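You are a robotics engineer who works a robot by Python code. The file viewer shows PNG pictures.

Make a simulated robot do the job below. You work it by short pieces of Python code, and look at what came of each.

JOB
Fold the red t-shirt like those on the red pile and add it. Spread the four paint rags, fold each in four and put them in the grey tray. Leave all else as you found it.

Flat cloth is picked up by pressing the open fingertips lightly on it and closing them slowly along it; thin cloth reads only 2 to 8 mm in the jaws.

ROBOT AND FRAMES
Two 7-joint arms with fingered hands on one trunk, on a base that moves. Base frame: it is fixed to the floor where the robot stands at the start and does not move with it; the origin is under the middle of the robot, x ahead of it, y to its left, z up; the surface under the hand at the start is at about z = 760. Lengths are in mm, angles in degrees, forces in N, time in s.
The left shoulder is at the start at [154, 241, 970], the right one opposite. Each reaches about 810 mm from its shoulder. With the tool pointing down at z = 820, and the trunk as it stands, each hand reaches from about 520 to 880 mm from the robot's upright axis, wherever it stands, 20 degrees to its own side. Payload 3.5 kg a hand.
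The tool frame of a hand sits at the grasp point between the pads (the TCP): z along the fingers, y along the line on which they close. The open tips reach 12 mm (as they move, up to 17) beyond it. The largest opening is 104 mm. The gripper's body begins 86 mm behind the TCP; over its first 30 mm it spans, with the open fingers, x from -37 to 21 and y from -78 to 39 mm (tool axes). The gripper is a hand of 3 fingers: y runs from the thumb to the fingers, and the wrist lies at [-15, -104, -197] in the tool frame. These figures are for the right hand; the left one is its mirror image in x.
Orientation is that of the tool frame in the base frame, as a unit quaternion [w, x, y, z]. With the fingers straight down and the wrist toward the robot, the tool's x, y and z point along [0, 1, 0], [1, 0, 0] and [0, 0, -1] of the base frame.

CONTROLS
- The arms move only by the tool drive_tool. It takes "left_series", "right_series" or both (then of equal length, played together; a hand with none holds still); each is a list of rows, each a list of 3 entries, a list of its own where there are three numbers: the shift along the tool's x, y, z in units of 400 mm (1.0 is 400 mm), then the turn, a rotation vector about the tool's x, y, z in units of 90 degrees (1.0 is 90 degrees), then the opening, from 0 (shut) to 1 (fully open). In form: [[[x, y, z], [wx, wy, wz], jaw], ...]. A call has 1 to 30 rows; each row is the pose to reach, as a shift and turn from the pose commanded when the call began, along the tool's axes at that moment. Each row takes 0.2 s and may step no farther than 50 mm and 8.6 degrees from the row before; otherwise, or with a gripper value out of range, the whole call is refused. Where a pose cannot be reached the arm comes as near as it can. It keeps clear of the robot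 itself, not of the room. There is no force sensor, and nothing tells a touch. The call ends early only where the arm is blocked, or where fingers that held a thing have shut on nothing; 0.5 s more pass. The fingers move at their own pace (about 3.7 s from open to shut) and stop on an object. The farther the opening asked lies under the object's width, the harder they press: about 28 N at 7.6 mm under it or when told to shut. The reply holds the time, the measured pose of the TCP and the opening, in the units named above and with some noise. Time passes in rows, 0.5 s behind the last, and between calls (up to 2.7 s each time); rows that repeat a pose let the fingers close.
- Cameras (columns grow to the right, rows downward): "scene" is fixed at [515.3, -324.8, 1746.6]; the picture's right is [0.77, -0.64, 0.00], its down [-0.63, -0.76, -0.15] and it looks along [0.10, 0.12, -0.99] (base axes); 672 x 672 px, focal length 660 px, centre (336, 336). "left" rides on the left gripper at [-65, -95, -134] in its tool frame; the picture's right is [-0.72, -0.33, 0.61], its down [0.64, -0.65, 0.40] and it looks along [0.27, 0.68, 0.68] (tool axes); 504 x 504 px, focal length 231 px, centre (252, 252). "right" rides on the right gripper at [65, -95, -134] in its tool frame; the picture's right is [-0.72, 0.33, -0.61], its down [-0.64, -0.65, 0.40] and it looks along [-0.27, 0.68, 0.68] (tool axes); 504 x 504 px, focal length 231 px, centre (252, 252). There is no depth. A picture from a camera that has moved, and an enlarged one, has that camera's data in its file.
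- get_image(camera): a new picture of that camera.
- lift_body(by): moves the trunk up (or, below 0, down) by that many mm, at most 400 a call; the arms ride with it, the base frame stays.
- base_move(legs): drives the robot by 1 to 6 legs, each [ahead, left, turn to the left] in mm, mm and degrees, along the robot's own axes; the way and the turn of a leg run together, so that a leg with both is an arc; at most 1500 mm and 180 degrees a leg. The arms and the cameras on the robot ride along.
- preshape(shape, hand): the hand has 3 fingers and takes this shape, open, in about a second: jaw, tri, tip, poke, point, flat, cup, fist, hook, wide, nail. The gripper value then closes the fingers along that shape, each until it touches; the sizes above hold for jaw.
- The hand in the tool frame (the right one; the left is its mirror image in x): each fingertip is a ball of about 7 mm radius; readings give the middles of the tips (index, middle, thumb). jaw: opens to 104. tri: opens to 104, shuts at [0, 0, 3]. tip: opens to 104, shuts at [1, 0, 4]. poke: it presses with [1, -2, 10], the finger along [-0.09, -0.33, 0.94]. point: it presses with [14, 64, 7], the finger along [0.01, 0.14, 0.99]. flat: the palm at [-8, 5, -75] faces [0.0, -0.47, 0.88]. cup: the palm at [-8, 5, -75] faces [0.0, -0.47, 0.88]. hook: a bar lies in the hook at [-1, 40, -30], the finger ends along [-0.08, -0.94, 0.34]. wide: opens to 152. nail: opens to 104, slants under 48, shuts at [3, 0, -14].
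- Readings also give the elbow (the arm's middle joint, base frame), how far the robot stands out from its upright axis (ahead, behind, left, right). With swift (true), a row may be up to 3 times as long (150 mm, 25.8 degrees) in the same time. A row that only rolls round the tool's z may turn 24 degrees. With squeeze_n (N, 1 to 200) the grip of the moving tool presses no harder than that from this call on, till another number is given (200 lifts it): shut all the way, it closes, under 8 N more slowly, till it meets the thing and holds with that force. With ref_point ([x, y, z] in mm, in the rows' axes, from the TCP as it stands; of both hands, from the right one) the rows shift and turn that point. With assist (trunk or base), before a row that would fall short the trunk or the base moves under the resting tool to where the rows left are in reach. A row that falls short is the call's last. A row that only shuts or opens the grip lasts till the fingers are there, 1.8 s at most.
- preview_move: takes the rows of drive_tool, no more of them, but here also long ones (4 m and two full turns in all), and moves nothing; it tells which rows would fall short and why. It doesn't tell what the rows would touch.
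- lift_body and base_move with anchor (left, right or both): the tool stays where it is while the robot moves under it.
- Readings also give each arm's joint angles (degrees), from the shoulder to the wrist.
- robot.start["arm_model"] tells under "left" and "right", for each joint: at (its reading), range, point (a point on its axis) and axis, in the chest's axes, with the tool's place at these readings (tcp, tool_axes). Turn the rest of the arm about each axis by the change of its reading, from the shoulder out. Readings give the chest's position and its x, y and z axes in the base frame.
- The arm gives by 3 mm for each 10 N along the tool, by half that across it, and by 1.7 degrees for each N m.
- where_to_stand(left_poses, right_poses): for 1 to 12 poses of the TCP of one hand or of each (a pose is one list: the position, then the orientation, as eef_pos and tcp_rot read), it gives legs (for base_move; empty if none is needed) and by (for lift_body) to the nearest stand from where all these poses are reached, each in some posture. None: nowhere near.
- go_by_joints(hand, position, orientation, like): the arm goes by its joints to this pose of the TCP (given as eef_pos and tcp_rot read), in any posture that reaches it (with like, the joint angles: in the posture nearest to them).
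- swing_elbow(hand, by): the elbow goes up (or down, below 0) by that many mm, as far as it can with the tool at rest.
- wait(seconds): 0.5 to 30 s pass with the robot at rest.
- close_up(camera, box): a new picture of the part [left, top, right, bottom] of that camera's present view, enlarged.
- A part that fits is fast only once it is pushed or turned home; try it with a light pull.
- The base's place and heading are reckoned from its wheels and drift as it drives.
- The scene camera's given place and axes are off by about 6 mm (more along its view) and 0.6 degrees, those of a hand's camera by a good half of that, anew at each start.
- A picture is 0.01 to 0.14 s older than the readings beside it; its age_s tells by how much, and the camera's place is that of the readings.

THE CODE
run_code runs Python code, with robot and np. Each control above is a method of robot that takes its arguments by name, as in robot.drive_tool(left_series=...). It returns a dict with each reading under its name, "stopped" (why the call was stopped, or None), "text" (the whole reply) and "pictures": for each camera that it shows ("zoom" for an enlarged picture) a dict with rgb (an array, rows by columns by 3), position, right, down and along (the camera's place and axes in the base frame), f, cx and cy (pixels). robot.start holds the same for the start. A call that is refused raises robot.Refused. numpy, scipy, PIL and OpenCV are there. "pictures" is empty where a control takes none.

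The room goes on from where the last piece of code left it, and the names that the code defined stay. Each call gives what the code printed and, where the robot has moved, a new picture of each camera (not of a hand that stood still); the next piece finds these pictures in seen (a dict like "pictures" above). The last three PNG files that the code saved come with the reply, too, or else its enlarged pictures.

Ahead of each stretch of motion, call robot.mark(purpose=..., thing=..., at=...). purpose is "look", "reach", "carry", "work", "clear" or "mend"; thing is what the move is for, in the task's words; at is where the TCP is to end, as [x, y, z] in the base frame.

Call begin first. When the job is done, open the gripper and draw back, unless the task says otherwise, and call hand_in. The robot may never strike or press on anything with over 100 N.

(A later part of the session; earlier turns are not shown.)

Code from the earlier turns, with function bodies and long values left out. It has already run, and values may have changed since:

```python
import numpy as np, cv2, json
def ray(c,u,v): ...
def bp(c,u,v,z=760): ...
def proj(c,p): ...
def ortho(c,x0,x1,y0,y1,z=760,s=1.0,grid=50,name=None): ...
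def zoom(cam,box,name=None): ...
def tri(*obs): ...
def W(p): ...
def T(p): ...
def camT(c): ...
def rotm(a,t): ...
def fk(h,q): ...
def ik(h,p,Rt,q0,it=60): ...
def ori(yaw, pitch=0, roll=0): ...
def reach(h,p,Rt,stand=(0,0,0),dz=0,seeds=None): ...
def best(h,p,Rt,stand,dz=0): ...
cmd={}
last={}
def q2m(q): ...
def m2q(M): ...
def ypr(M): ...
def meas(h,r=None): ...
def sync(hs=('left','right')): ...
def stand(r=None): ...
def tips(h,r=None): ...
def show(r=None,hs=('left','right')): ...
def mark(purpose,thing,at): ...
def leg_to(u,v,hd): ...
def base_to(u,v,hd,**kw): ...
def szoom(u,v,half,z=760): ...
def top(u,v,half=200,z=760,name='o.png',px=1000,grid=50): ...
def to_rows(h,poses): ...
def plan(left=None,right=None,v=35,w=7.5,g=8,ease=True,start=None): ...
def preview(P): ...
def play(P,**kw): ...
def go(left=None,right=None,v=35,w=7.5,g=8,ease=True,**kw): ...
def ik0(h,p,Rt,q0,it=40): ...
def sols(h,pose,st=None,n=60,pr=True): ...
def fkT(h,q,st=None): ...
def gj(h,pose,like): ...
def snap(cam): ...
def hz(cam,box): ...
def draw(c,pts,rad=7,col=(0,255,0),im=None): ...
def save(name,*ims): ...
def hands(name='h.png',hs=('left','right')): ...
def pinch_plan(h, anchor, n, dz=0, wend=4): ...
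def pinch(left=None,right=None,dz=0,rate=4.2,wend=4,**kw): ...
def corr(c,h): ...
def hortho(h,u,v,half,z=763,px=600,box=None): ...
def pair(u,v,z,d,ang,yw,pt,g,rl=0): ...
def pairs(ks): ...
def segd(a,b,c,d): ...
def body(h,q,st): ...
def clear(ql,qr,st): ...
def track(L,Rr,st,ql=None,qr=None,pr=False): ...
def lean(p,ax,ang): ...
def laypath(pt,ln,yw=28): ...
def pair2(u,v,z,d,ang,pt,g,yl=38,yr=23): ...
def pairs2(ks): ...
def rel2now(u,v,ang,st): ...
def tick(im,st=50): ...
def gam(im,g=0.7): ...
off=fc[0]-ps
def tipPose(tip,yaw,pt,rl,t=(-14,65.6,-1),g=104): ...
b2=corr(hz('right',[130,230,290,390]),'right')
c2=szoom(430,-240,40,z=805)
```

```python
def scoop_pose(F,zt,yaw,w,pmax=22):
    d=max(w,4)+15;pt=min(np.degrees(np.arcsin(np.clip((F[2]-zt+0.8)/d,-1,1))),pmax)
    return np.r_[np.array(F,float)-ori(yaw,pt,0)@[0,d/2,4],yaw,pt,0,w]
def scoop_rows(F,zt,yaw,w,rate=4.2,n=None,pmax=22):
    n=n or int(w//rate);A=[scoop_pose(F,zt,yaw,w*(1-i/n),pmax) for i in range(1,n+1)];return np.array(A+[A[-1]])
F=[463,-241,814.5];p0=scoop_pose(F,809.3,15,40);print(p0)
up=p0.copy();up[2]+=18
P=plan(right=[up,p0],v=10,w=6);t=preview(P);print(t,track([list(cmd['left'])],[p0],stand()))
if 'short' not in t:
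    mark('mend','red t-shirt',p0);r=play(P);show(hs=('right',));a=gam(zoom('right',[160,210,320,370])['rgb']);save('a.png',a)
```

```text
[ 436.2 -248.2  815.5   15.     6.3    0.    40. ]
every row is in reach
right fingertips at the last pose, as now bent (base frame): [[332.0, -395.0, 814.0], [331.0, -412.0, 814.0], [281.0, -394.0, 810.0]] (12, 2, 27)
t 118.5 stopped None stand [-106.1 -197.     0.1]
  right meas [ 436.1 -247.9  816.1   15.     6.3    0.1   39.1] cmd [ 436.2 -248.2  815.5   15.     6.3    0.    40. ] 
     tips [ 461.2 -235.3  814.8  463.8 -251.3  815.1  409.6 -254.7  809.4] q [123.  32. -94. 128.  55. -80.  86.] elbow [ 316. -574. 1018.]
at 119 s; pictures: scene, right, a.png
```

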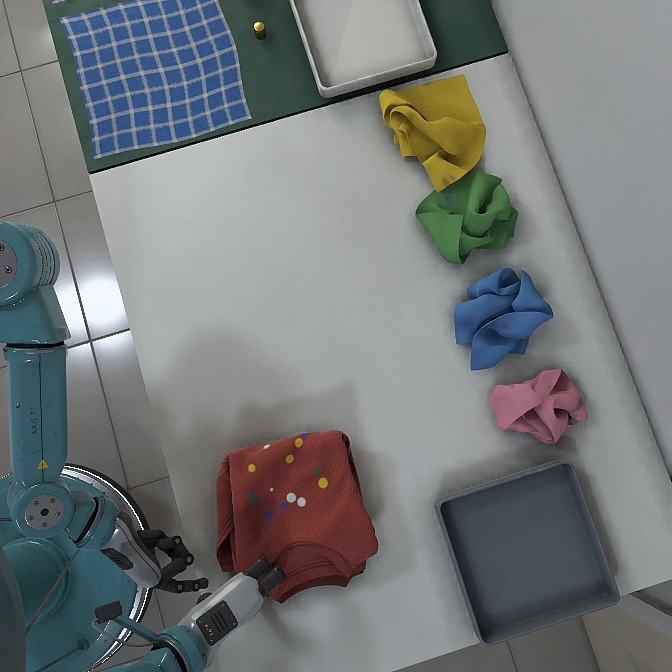

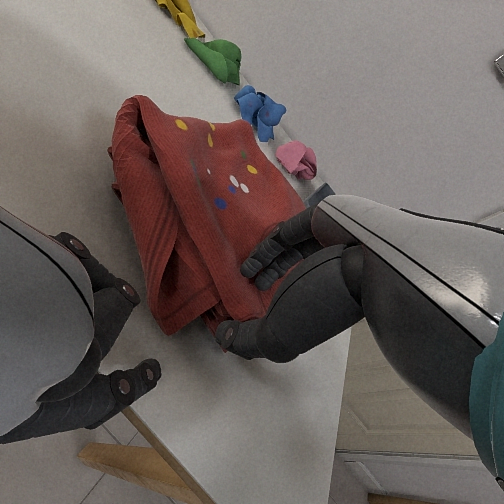

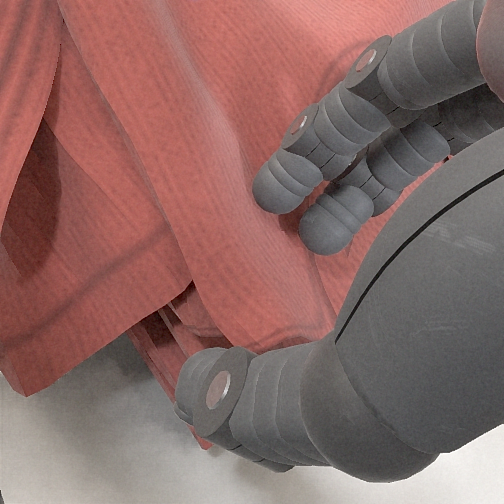

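```python
A=scoop_rows([463,-241,813],809.0,15,40);A[:,4]=np.maximum(A[:,4],6.3)
r=play({'right':A},squeeze_n=10);show(hs=('right',));print(r['right_fingertips']);a=gam(zoom('right',[190,240,300,350])['rgb']);save('a.png',a)
```

```text
t 120.9 stopped None stand [-106.1 -197.     0.1]
  right meas [ 453.  -243.9  814.5   14.9   14.8   -0.1   12.2] cmd [ 453.1 -243.6  814.5   15.    14.6    0.     0. ] 
     tips [ 461.6 -236.1  814.4  465.9 -252.3  814.5  445.9 -244.9  812.2] q [120.  33. -96. 130.  42. -80.  90.] elbow [ 317. -576. 1005.]
[[5.3, 10.0, 2.7], [-11.5, 9.9, 2.7], [0.8, -7.5, 0.4]]
at 121 s; pictures: scene, right, a.png
```

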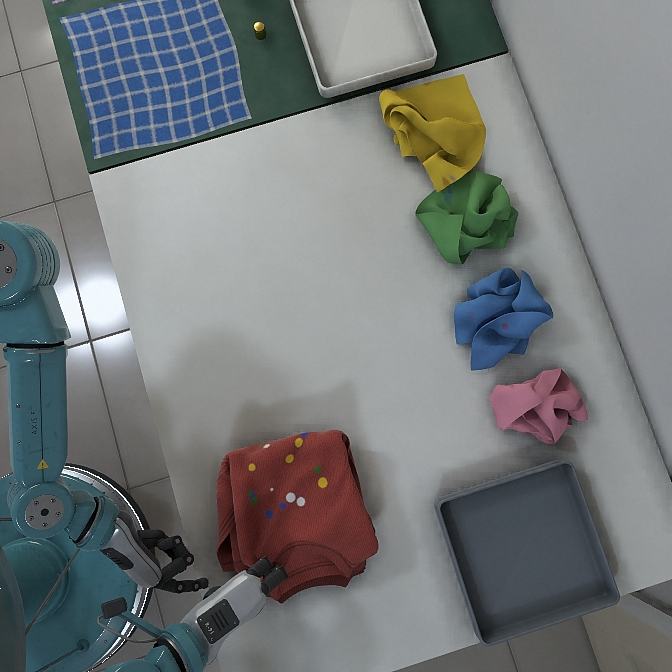

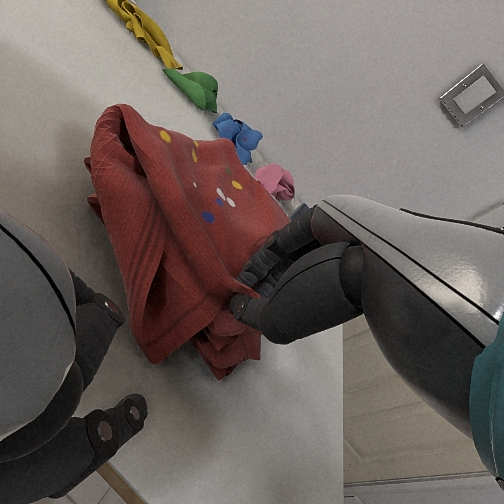

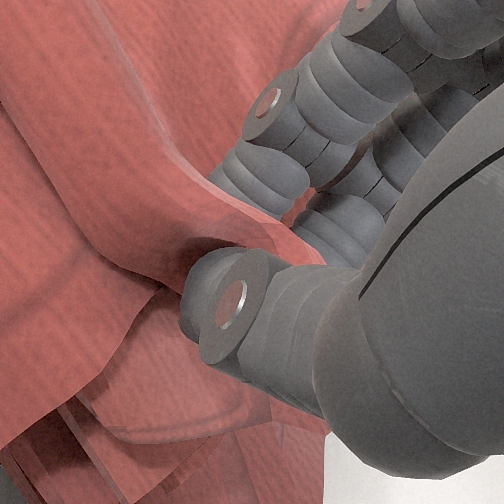

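```python
mark('mend','red t-shirt',[462,-238,875])
r=go(right=[[453,-243,840,20,10,0,0],[463,-236,876,32,3,0,0]],v=12,w=5);show()
b2=corr(hz('right',[110,230,310,430]),'right');c2=szoom(430,-220,45,z=805);c2['position']=c2['position']+off
save('a.png',tick(gam(b2['rgb'])),tick(gam(c2['rgb'])))
```

```text
t 122.9 stopped None stand [-106.1 -197.     0.1]
  left meas [ 380.8 -176.7  789.3  -89.9   -0.1   45.    95.9] cmd [ 380.6 -176.4  789.2  -90.     0.    45.   104. ] 
     tips [ 372.2 -239.5  780.3  346.7 -169.7  838.   349.1 -207.7  796.2] q [ 123.   34. -109.  144.   27.  -58.   28.] elbow [ 309.  191. 1014.]
  right meas [ 463.3 -235.8  876.7   31.9    3.3    0.1    8.7] cmd [ 463. -236.  876.   32.    3.    0.    0.] 
     tips [ 467.6 -226.3  874.4  476.2 -240.8  874.1  456.5 -239.   875.9] q [128.  34. -89. 115.  74. -68.  56.] elbow [ 307. -581. 1043.]
at 123 s; pictures: scene, right, a.png
```

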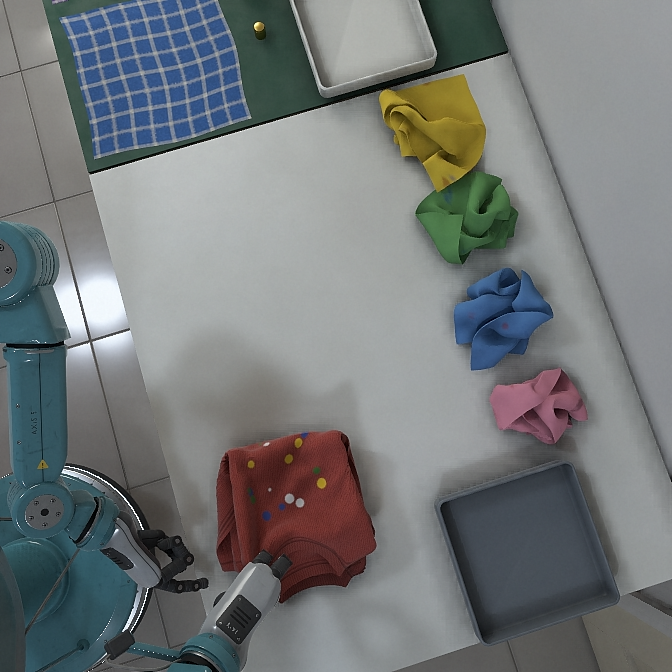

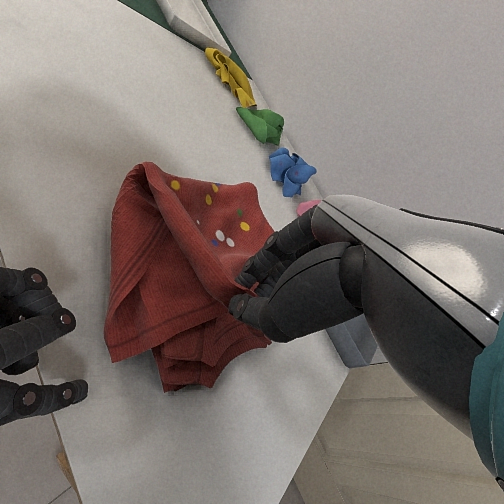

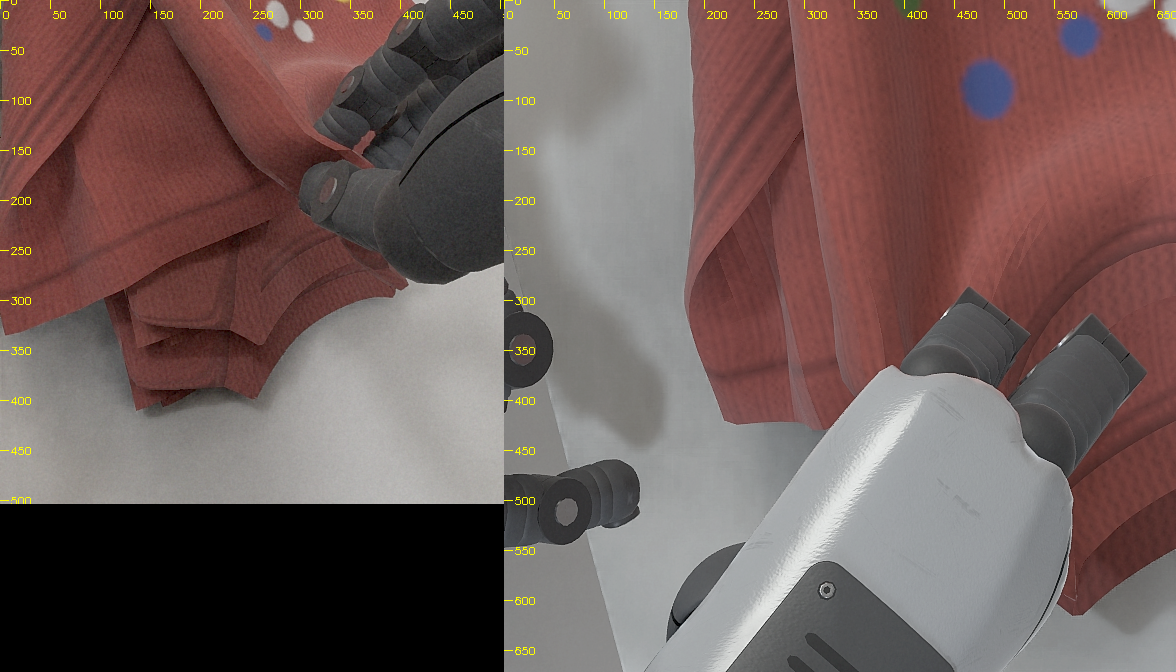

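```python
tt=last['r']['left_fingertips'][0];print(tt)
K=[([380,-221,772],-90,45),([394,-218,769.5],-90,45),([402,-218,780],-90,46),([406,-218,800],-89,48),([412,-218,820],-87,52),([428,-219,831],-85,57),([446,-220,828],-83,60),([460,-221,820],-82,62)]
L=[tipPose(p,y,0,l,t=tt) for p,y,l in K]
P=plan(left=L,v=10,w=5);t=preview(P);print(t,track(L,[list(cmd['right'])]*len(L),stand(),last['r']['left_joint angles'],last['r']['right_joint angles']))
if 'short' not in t:
    mark('mend','red t-shirt',L[-1]);r=play(P);show()
    b2=corr(hz('right',[90,160,320,390]),'right');c2=szoom(430,-220,45,z=805);save('a.png',gam(b2['rgb']),gam(c2['rgb']))
```

```text
[-12.5, 62.8, 0.1]
every row is in reach
left fingertips at the last pose, as now bent (base frame): [[339.0, -382.0, 820.0], [317.0, -304.0, 867.0], [322.0, -344.0, 829.0]] (12, 2, 27)
t 126.7 stopped None stand [-106.1 -197.     0.1]
  left meas [ 456.9 -157.8  830.6  -81.9   -0.3   62.    95.9] cmd [ 457.  -158.   831.1  -82.     0.    62.   104. ] 
     tips [ 460.  -220.7  819.2  409.6 -157.5  867.2  429.1 -193.   827.8] q [ 124.   34. -110.  138.   14.  -67.   26.] elbow [ 311.  187. 1016.]
  right meas [ 463.1 -236.   876.3   31.9    3.3   -0.     8.5] cmd [ 463. -236.  876.   32.    3.    0.    0.] 
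     tips [ 467.4 -226.5  874.   476.  -241.   873.7  456.4 -239.2  875.5] q [128.  34. -89. 115.  74. -68.  55.] elbow [ 307. -581. 1043.]
at 127 s; pictures: scene, left, a.png
```

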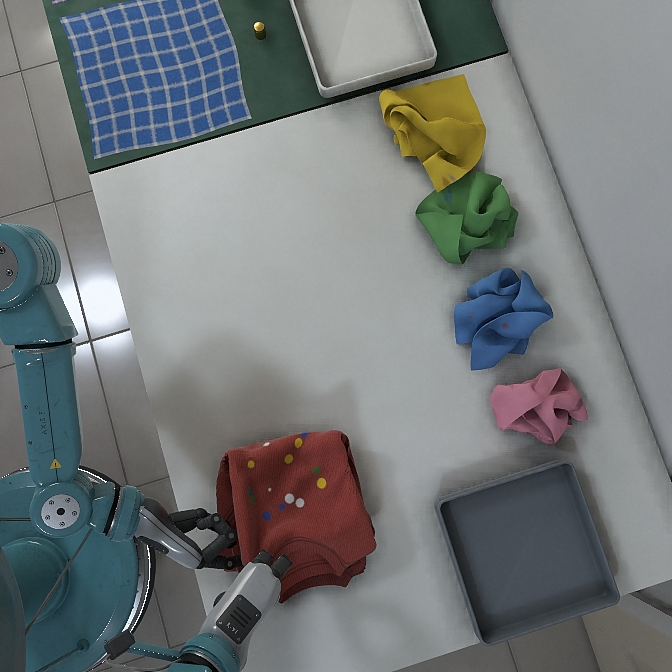

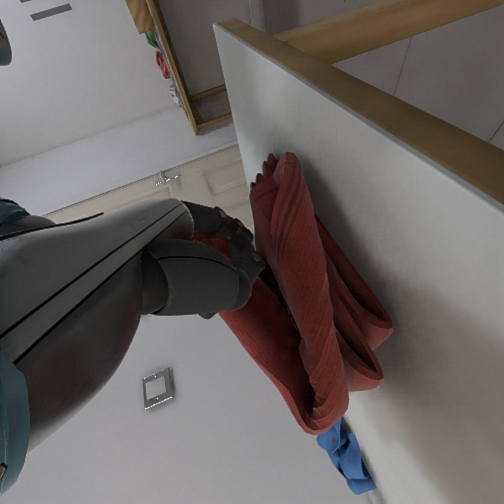

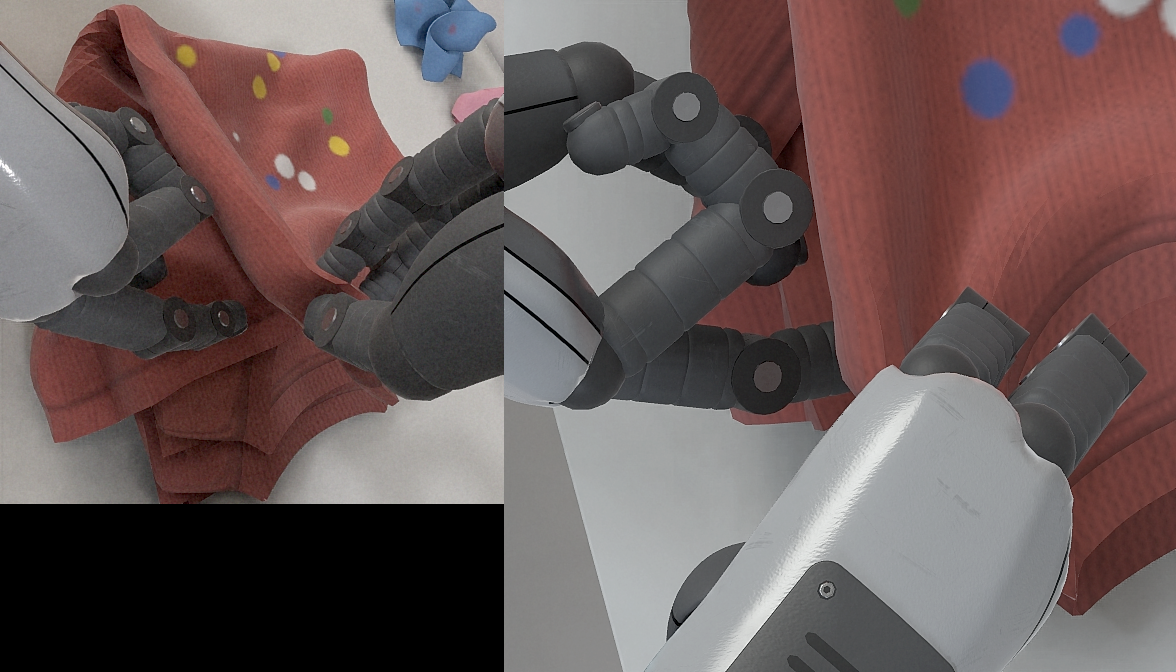

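```python
L=[tipPose([425,-222,838],-82,0,55,t=tt),[372,-178,838,-68,8,22,104]]
P=plan(left=L,v=18,w=7);t=preview(P);print(t)
if 'short' not in t:
    mark('mend','red t-shirt',L[-1]);r=play(P)
    r=robot.preshape(shape='jaw',hand='left');last['r']=r;show()
    b2=corr(hz('right',[70,230,230,390]),'right');c2=szoom(420,-210,45,z=795);c2['position']=c2['position']+off;a2=corr(hz('left',[200,220,400,420]),'left')
    save('a.png',tick(gam(b2['rgb'])),tick(gam(a2['rgb'])),tick(gam(c2['rgb'])))
```

```text
every row is in reach
left fingertips at the last pose, as now bent (base frame): [[262.0, -371.0, 842.0], [262.0, -293.0, 894.0], [248.0, -336.0, 861.0]]
t 129.9 stopped None stand [-106.1 -197.     0.1]
  left meas [ 372.6 -178.4  838.4  -68.     7.9   22.1   92. ] cmd [ 372. -178.  838.  -68.    8.   22.  104.] 
     tips [ 390.5 -233.8  841.   402.1 -219.8  846.   352.9 -130.   827.8] q [128.  36. -95. 140.  54. -62.  44.] elbow [ 302.  196. 1038.]
  right meas [ 463.  -236.   876.3   31.9    3.3   -0.     8.5] cmd [ 463. -236.  876.   32.    3.    0.    0.] 
     tips [ 467.3 -226.5  874.   475.9 -241.1  873.7  456.3 -239.3  875.5] q [128.  34. -89. 115.  74. -68.  55.] elbow [ 307. -581. 1043.]
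at 130 s; pictures: scene, left, a.png
```

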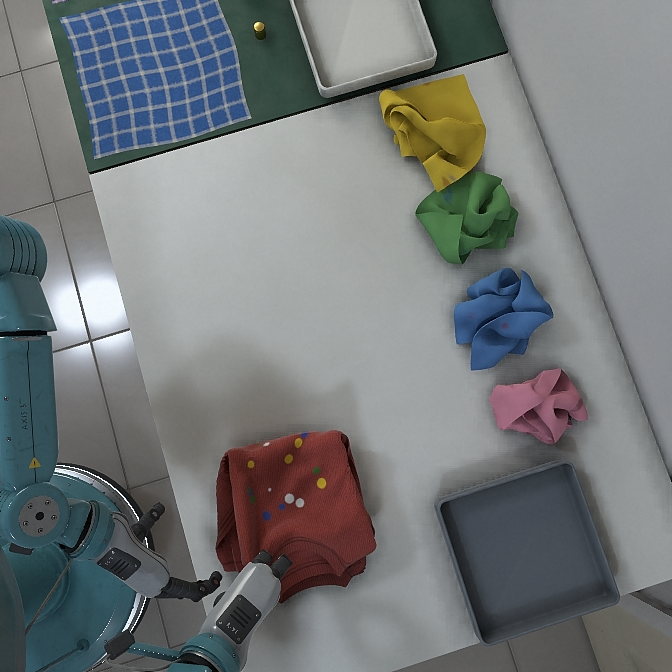

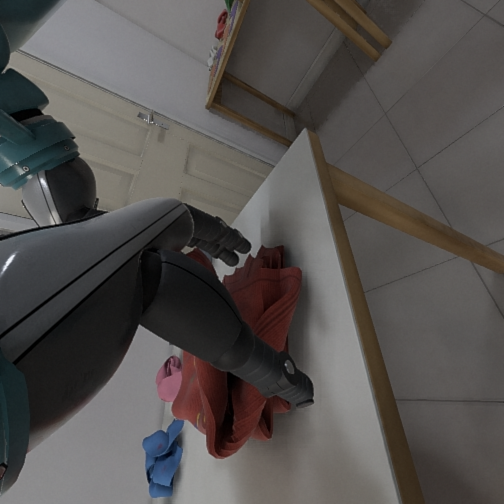

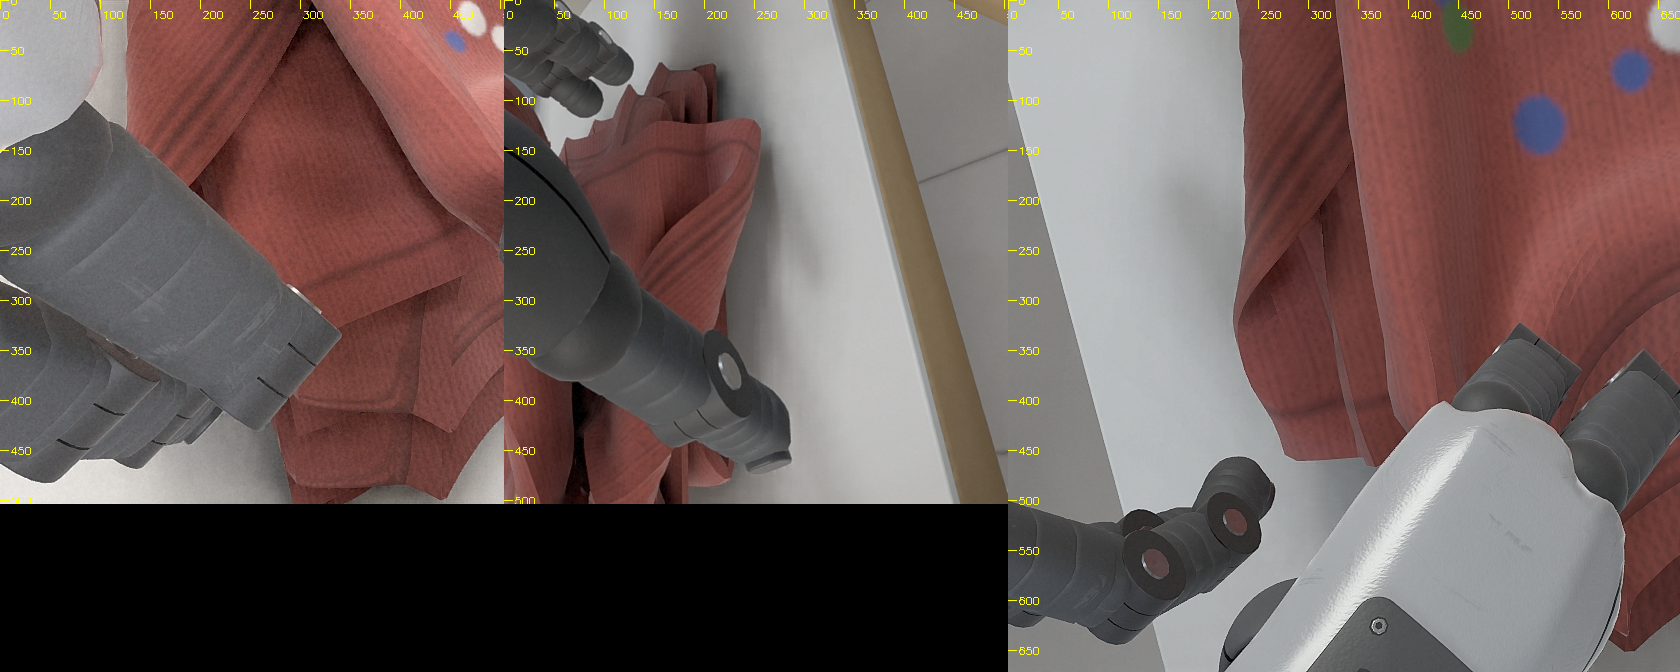

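```python
print('corner',tri((a2,250,121),(c2,277,456)),'hemline outer',tri((a2,252,150),(c2,256,412)),'knee',tri((a2,160,123),(c2,352,458)),tri((a2,155,147),(c2,335,405)))
def epi(cA,pa,cB,curve):
    cur=np.array(curve,float);t=np.linspace(0,len(cur)-1,200);pts=np.stack([np.interp(t,range(len(cur)),cur[:,i]) for i in(0,1)],1)
    rs=[tri((cA,*pa),(cB,*p)) for p in pts];return min(rs,key=lambda r:r[1][0])
seam=[(246,150),(235,172),(212,195),(185,222),(160,252),(135,283)]
for p in[(240,380),(232,330),(245,295),(275,255),(310,205)]: print(p,epi(c2,p,a2,seam))
```

```text
corner (array([ 397.7, -232.6,  771.6]), [0.5, 0.5]) hemline outer (array([ 396.7, -219.9,  773.5]), [1.0, 1.0]) knee (array([ 420.2, -234.5,  802.6]), [1.1, 1.1]) (array([ 420.2, -222. ,  805.8]), [1.5, 1.5])
(240, 380) (array([ 396.3, -211.8,  781.2]), [0.0, 0.0])
(232, 330) (array([ 399.9, -199.2,  792. ]), [0.0, 0.0])
(245, 295) (array([ 406.2, -192. ,  798.2]), [0.0, 0.0])
(275, 255) (array([ 416. , -185.1,  802.1]), [0.0, 0.0])
(310, 205) (array([ 427.6, -176.3,  806.5]), [0.0, 0.0])
at 130 s; pictures: none, as the robot has not moved
```

```python
cmd['left'][6]=92
def fpose(F,yaw,pt,rl,w): return list(np.array(F,float)-ori(yaw,pt,rl)@[0,max(w,4)/2+7.5,4])+[yaw,pt,rl,w]
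L=[fpose([396,-226,822],-64,9,21,44),fpose([400,-224,802],-62,10,20,32),fpose([403,-223,782],-62,10,20,30)]
P=plan(left=L,v=10,g=5.5);t=preview(P);print(t,track(L,[list(cmd['right'])]*len(L),stand(),last['r']['left_joint angles'],last['r']['right_joint angles']))
if 'short' not in t:
    mark('mend','red t-shirt',L[-1]);r=play(P);show(hs=('left',));a=gam(zoom('left',[190,230,330,370])['rgb'])
    r=pinch(left=1,squeeze_n=10);show(hs=('left',));save('a.png',a,gam(zoom('left',[190,230,330,370])['rgb']),gam(zoom('right',[40,230,220,410])['rgb']))
```

```text
every row is in reach
left fingertips at the last pose, as now bent (base frame): [[283.0, -397.0, 787.0], [300.0, -396.0, 792.0], [278.0, -281.0, 770.0]] (0, 8, 34)
t 133.6 stopped None stand [-106.1 -197.     0.1]
  left meas [ 391.6 -203.2  781.6  -61.9    9.7   20.    30.8] cmd [ 391.1 -203.5  781.8  -62.    10.    20.    30. ] 
     tips [ 399.2 -224.4  779.4  412.5 -216.4  786.1  382.5 -184.1  774.6] q [ 118.   29. -100.  134.   39.  -65.   54.] elbow [326. 164. 995.]
t 136.6 stopped None stand [-106.1 -197.     0.1]
  left meas [ 397.6 -214.6  783.9  -61.9    9.7   20.     0. ] cmd [ 397.1 -214.8  784.1  -62.    10.    20.     0. ] 
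     tips [ 395.8 -221.4  778.6  408.  -208.3  783.4  397.1 -212.5  780.6] q [118.  26. -99. 132.  40. -64.  54.] elbow [330. 152. 996.]
at 137 s; pictures: scene, left, a.png
```

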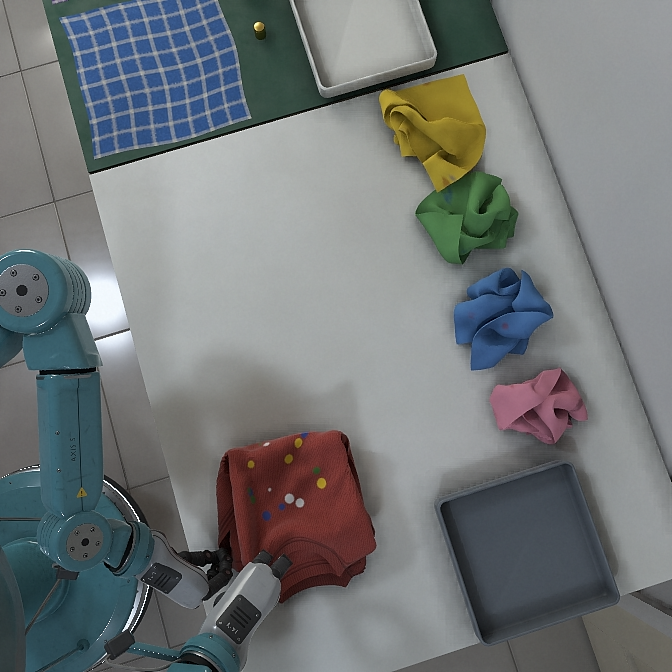

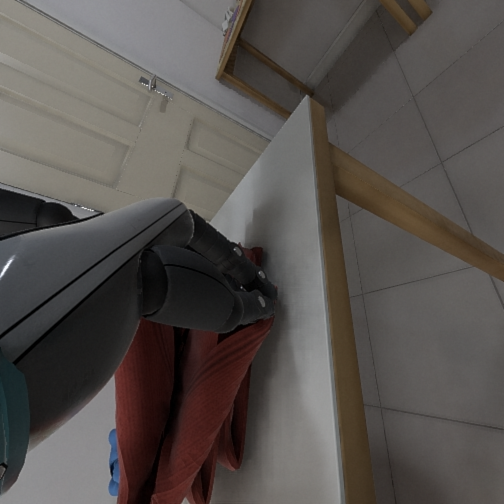

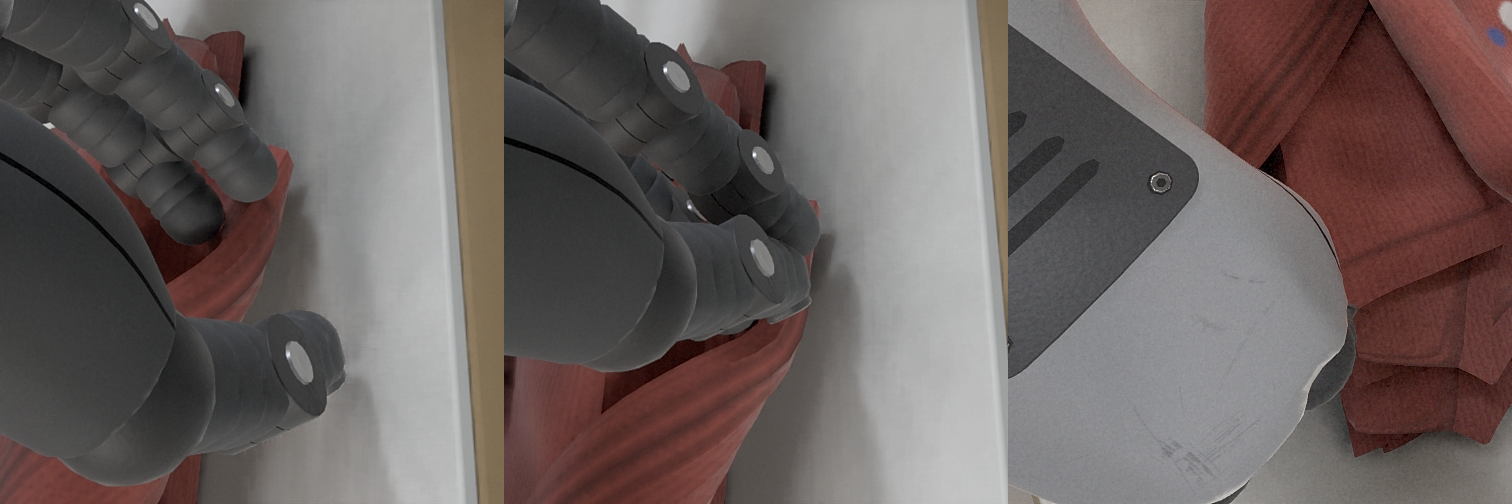

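```python
L=[[392,-208,792,-60,12,18,22],[388,-186,812,-45,25,12,46]]
P=plan(left=L,v=10,g=5.5);t=preview(P);print(t,track(L,[list(cmd['right'])]*len(L),stand(),last['r']['left_joint angles'],last['r']['right_joint angles']))
if 'short' not in t:
    mark('mend','red t-shirt',L[-1]);r=play(P);show(hs=('left',))
    b2=corr(hz('right',[70,170,260,360]),'right');c2=szoom(420,-190,45,z=795);c2['position']=c2['position']+off;a2=corr(hz('left',[170,220,370,420]),'left')
    save('a.png',tick(gam(b2['rgb'])),tick(gam(a2['rgb'])),tick(gam(c2['rgb'])))
```

```text
every row is in reach
left fingertips at the last pose, as now bent (base frame): [[283.0, -329.0, 809.0], [297.0, -317.0, 810.0], [286.0, -320.0, 808.0]] (19, 2, 36)
t 139.0 stopped None stand [-106.1 -197.     0.1]
  left meas [ 389.2 -188.2  811.2  -45.8   24.2   12.2   44.4] cmd [ 388. -186.  812.  -45.   25.   12.   46.] 
     tips [ 405.4 -213.1  818.3  417.  -200.   821.9  370.9 -167.9  795.5] q [112.  34. -96. 144.  23. -75.  73.] elbow [314. 190. 965.]
at 139 s; pictures: scene, left, a.png
```

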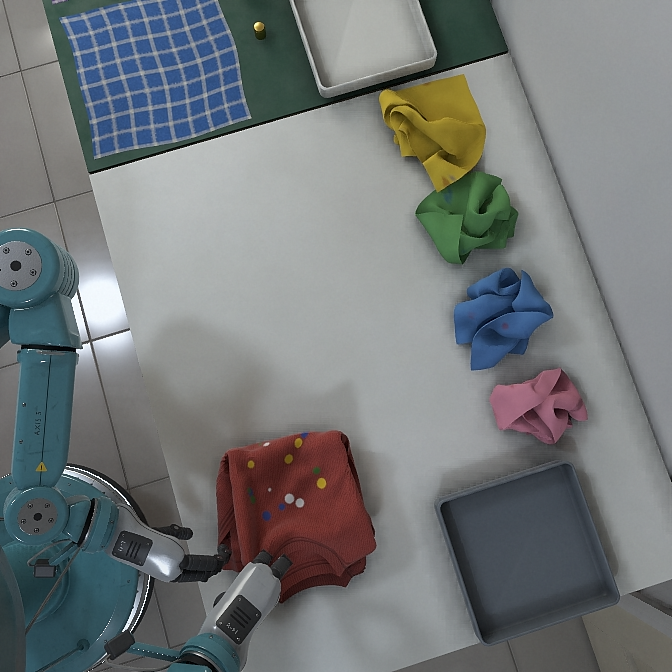

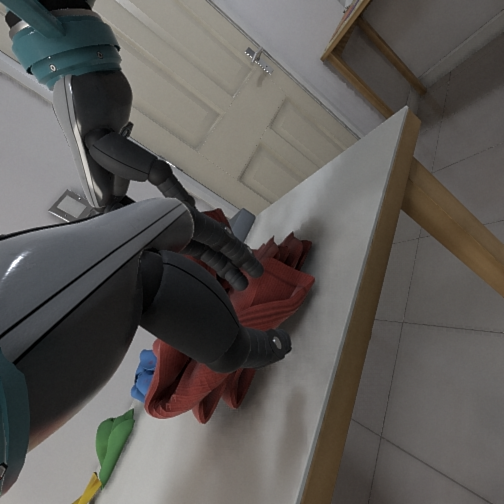

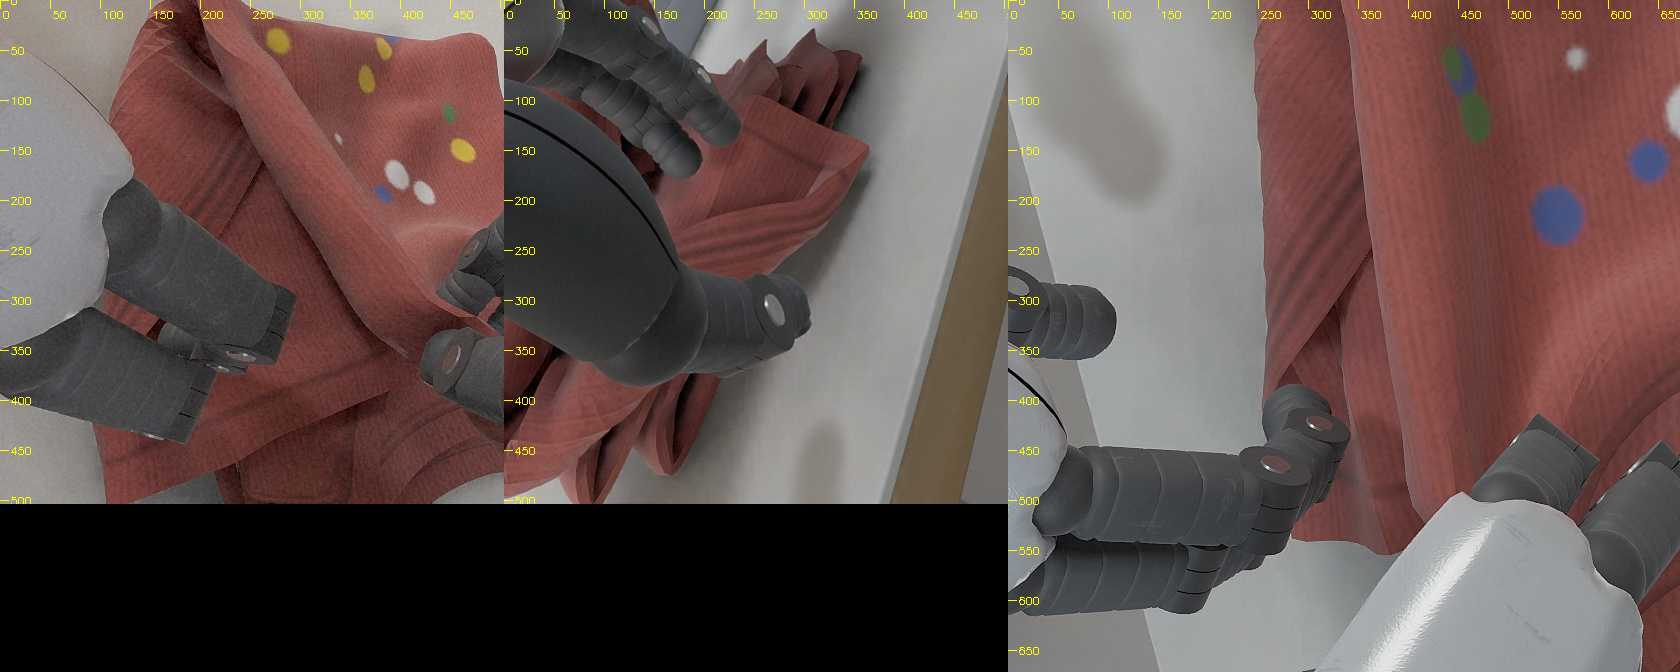

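```python
seam=[(360,147),(335,172),(300,200),(260,207),(220,215),(175,235),(140,255)]
for p in[(258,420),(265,395),(285,360),(320,312),(345,275)]: print(p,epi(c2,p,a2,seam))
print('corner',tri((a2,364,146),(c2,285,540)),bp(a2,364,146,770))
print('roll underside at u=405',[ (lambda o,d:o+d*(405-o[0])/d[0])(*ray(a2,*p)) for p in[(330,210),(290,250),(265,272)]])
print('outer edge',[bp(c2,*p,790) for p in[(257,350),(255,250),(250,150)]])
for yw,pt,rl in((-45,28,0),(-50,30,10),(-40,25,0),(-55,30,15),(-35,30,0)):
    L=[fpose([424,-205,822],yw,pt,rl,42),fpose([424,-205,803],yw,pt,rl,42)];print(yw,pt,rl,np.round(L[1]),preview(plan(left=L,v=10))[:90],track(L,[list(cmd['right'])]*2,stand()))
```

```text
(258, 420) (array([ 400.6, -200.3,  787.2]), [0.0, 0.0])
(265, 395) (array([ 405.2, -194.6,  794.4]), [0.0, 0.0])
(285, 360) (array([ 413.3, -187.7,  801.9]), [0.0, 0.0])
(320, 312) (array([ 424.8, -179.5,  806.5]), [0.0, 0.0])
(345, 275) (array([ 433.1, -173. ,  809.3]), [0.1, 0.1])
corner (array([ 395.2, -230.9,  768.6]), [0.4, 0.4]) [ 393.1 -230.4  770. ]
roll underside at u=405 [array([ 405. , -207.8,  766.3]), array([ 405. , -188.5,  775.6]), array([ 405. , -178.2,  781.4])]
outer edge [array([ 405.3, -184.8,  790. ]), array([ 410.9, -162.8,  790. ]), array([ 416. , -140.5,  790. ])]
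-45 28 0 [ 405. -186.  793.  -45.   28.    0.   42.] every row is in reach
left fingertips at the last pose, as now bent (base frame): [[307.0, (0, 4, 35)
-50 30 10 [ 406. -185.  792.  -50.   30.   10.   42.] every row is in reach
left fingertips at the last pose, as now bent (base frame): [[307.0, (0, 2, 38)
-40 25 0 [ 403. -187.  795.  -40.   25.    0.   42.] every row is in reach
left fingertips at the last pose, as now bent (base frame): [[307.0, (0, 4, 33)
-55 30 15 [ 408. -184.  792.  -55.   30.   15.   42.] every row is in reach
left fingertips at the last pose, as now bent (base frame): [[307.0, (0, 2, 39)
-35 30 0 [ 402. -190.  792.  -35.   30.    0.   42.] every row is in reach
left fingertips at the last pose, as now bent (base frame): [[308.0, (6, 2, 35)
at 139 s; pictures: scene
```

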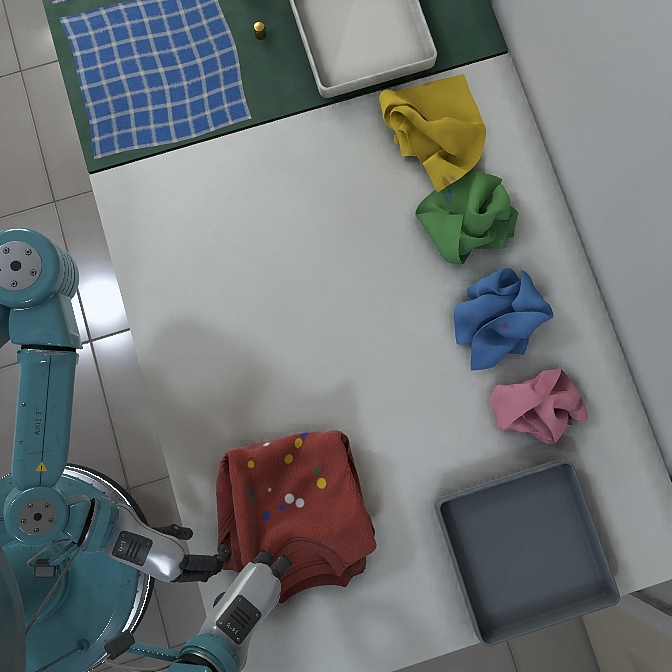

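```python
for yw,pt,rl in((-28,36,0),(-33,35,0),(-38,34,0),(-42,33,0)):
    L=[fpose([430,-198,828],yw,pt,rl,46),fpose([434,-198,813],yw,pt,rl,46)];P=plan(left=L,v=10,w=6);t=preview(P);print(yw,t[:120],track(L,[list(cmd['right'])]*2,stand()))
    if 'short' not in t: break
if 'short' not in t:
    mark('mend','red t-shirt',L[-1]);r=play(P);show(hs=('left',));a=gam(zoom('left',[190,230,330,370])['rgb']);save('a.png',a,gam(zoom('right',[70,170,260,360])['rgb']))
```

```text
-28 left hand would fall short: row 2, 3 (row 2: joint 4 at its end (1 is at the shoulder); short by 1.0 mm and 3.0 degrees; (21, 2, 38)
-33 every row is in reach
left fingertips at the last pose, as now bent (base frame): [[319.0, -356.0, 811.0], [333.0, -347. (18, 2, 39)
t 140.6 stopped None stand [-106.1 -197.     0.1]
  left meas [ 412.5 -185.1  797.   -33.8   34.1    0.6   44.9] cmd [ 411.1 -183.1  798.8  -33.    35.     0.    46. ] 
     tips [ 431.  -205.5  810.1  441.  -190.8  810.4  392.6 -171.4  776.7] q [100.  39. -96. 142.   3. -71.  84.] elbow [294. 213. 915.]
at 141 s; pictures: scene, left, a.png
```

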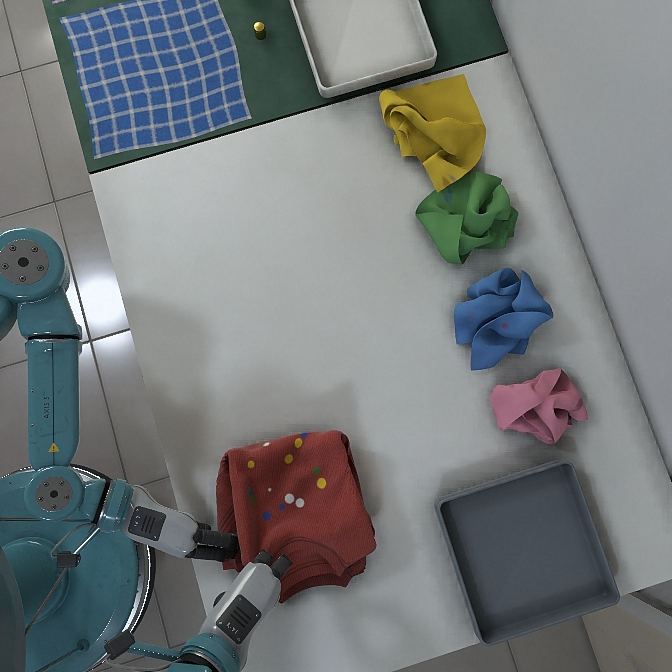

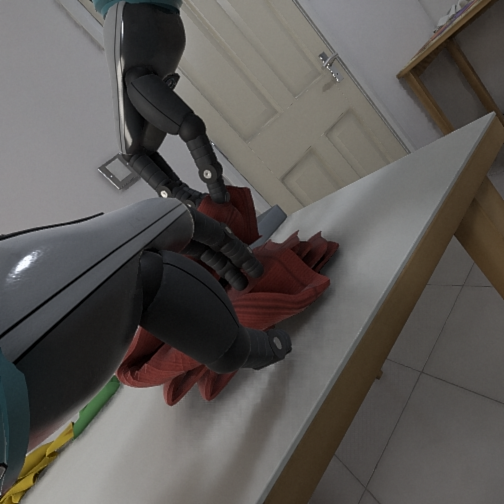

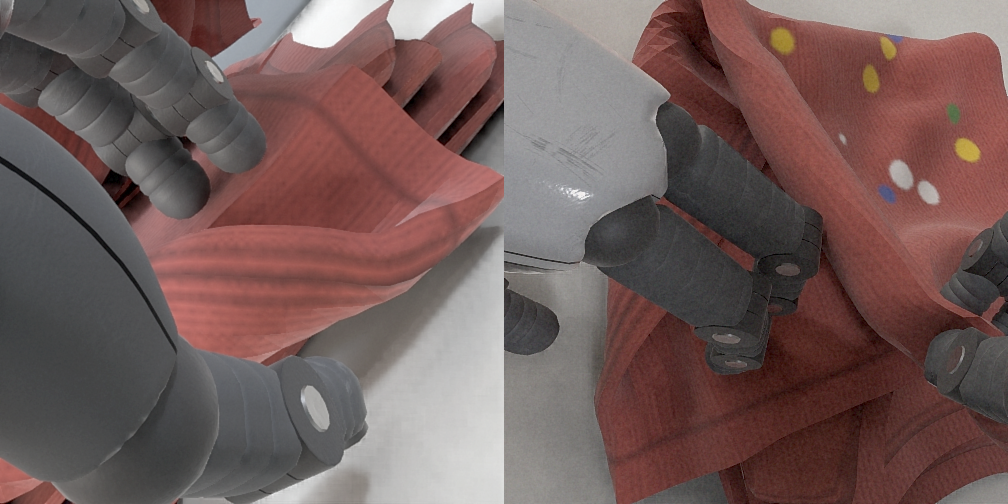

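```python
r=pinch(left=1,dz=4,wend=8,squeeze_n=10);show(hs=('left',));print(r['left_fingertips'])
save('a.png',gam(zoom('left',[190,220,350,380])['rgb']),gam(zoom('right',[70,190,260,380])['rgb']))
```

```text
t 143.5 stopped None stand [-106.1 -197.     0.1]
  left meas [ 425.4 -194.3  812.6  -33.9   34.1    0.6    4.6] cmd [ 424.2 -191.6  813.7  -33.    35.     0.     0. ] 
     tips [ 426.6 -201.7  813.7  437.8 -188.6  813.5  421.  -192.9  808.1] q [102.  38. -94. 140.   8. -70.  83.] elbow [301. 204. 925.]
[[-5.5, 4.8, 1.9], [11.6, 6.4, 3.4], [-1.4, -6.2, 1.2]]
at 144 s; pictures: scene, left, a.png
```

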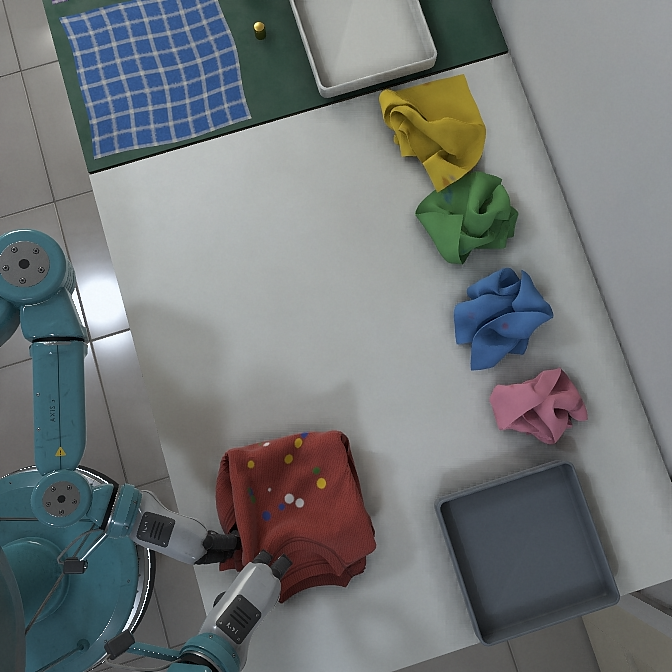

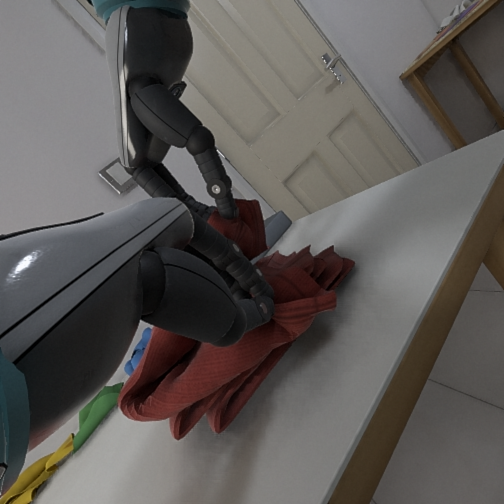

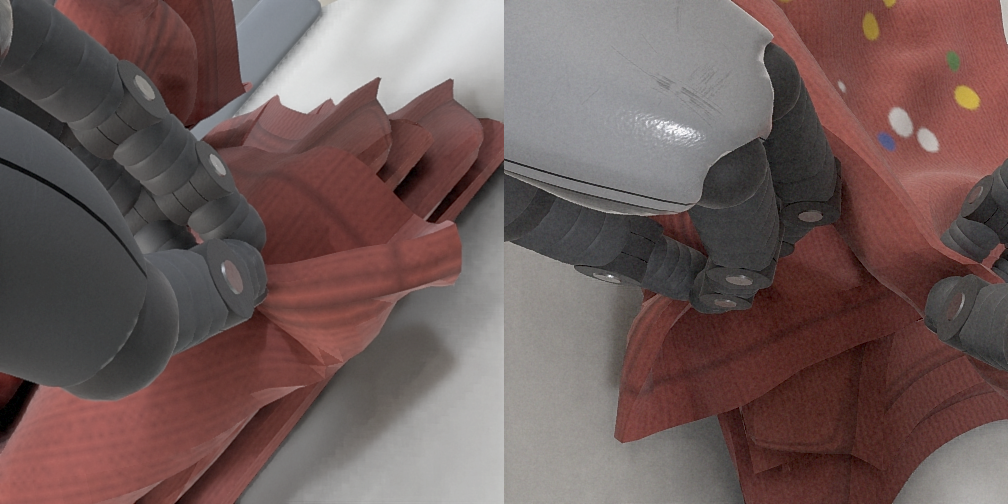

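```python
L=[[436,-194,828,-48,28,22,0],[455,-197,830,-62,18,42,0],[474,-200,824,-72,10,56,0]]
P=plan(left=L,v=10,w=5.5);t=preview(P);print(t,track(L,[list(cmd['right'])]*3,stand()))
if 'short' not in t:
    mark('mend','red t-shirt',L[-1]);r=play(P);show()
    save('a.png',gam(zoom('left',[190,170,370,350])['rgb']),gam(zoom('right',[90,200,290,400])['rgb']));top(450,-190,110,z=805,grid=20)
```

```text
every row is in reach
left fingertips at the last pose, as now bent (base frame): [[359.0, -376.0, 817.0], [368.0, -377.0, 830.0], [361.0, -366.0, 820.0]] (0, 7, -9)
t 146.6 stopped None stand [-106.1 -197.     0.1]
  left meas [ 474.2 -202.6  821.2  -73.     9.2   56.     0.7] cmd [ 474. -200.  824.  -72.   10.   56.    0.] 
     tips [ 474.5 -206.7  815.5  483.8 -202.9  829.   472.7 -197.   818.4] q [ 123.   22. -110.  129.   14.  -73.   43.] elbow [ 336.  131. 1015.]
  right meas [ 464.4 -237.3  877.5   31.8    3.4   -0.1    6.9] cmd [ 463. -236.  876.   32.    3.    0.    0.] 
     tips [ 468.8 -227.5  875.1  478.1 -243.4  875.2  461.  -242.9  876.6] q [128.  34. -89. 115.  74. -68.  55.] elbow [ 306. -582. 1043.]
at 147 s; pictures: scene, left, a.png, o.png
```

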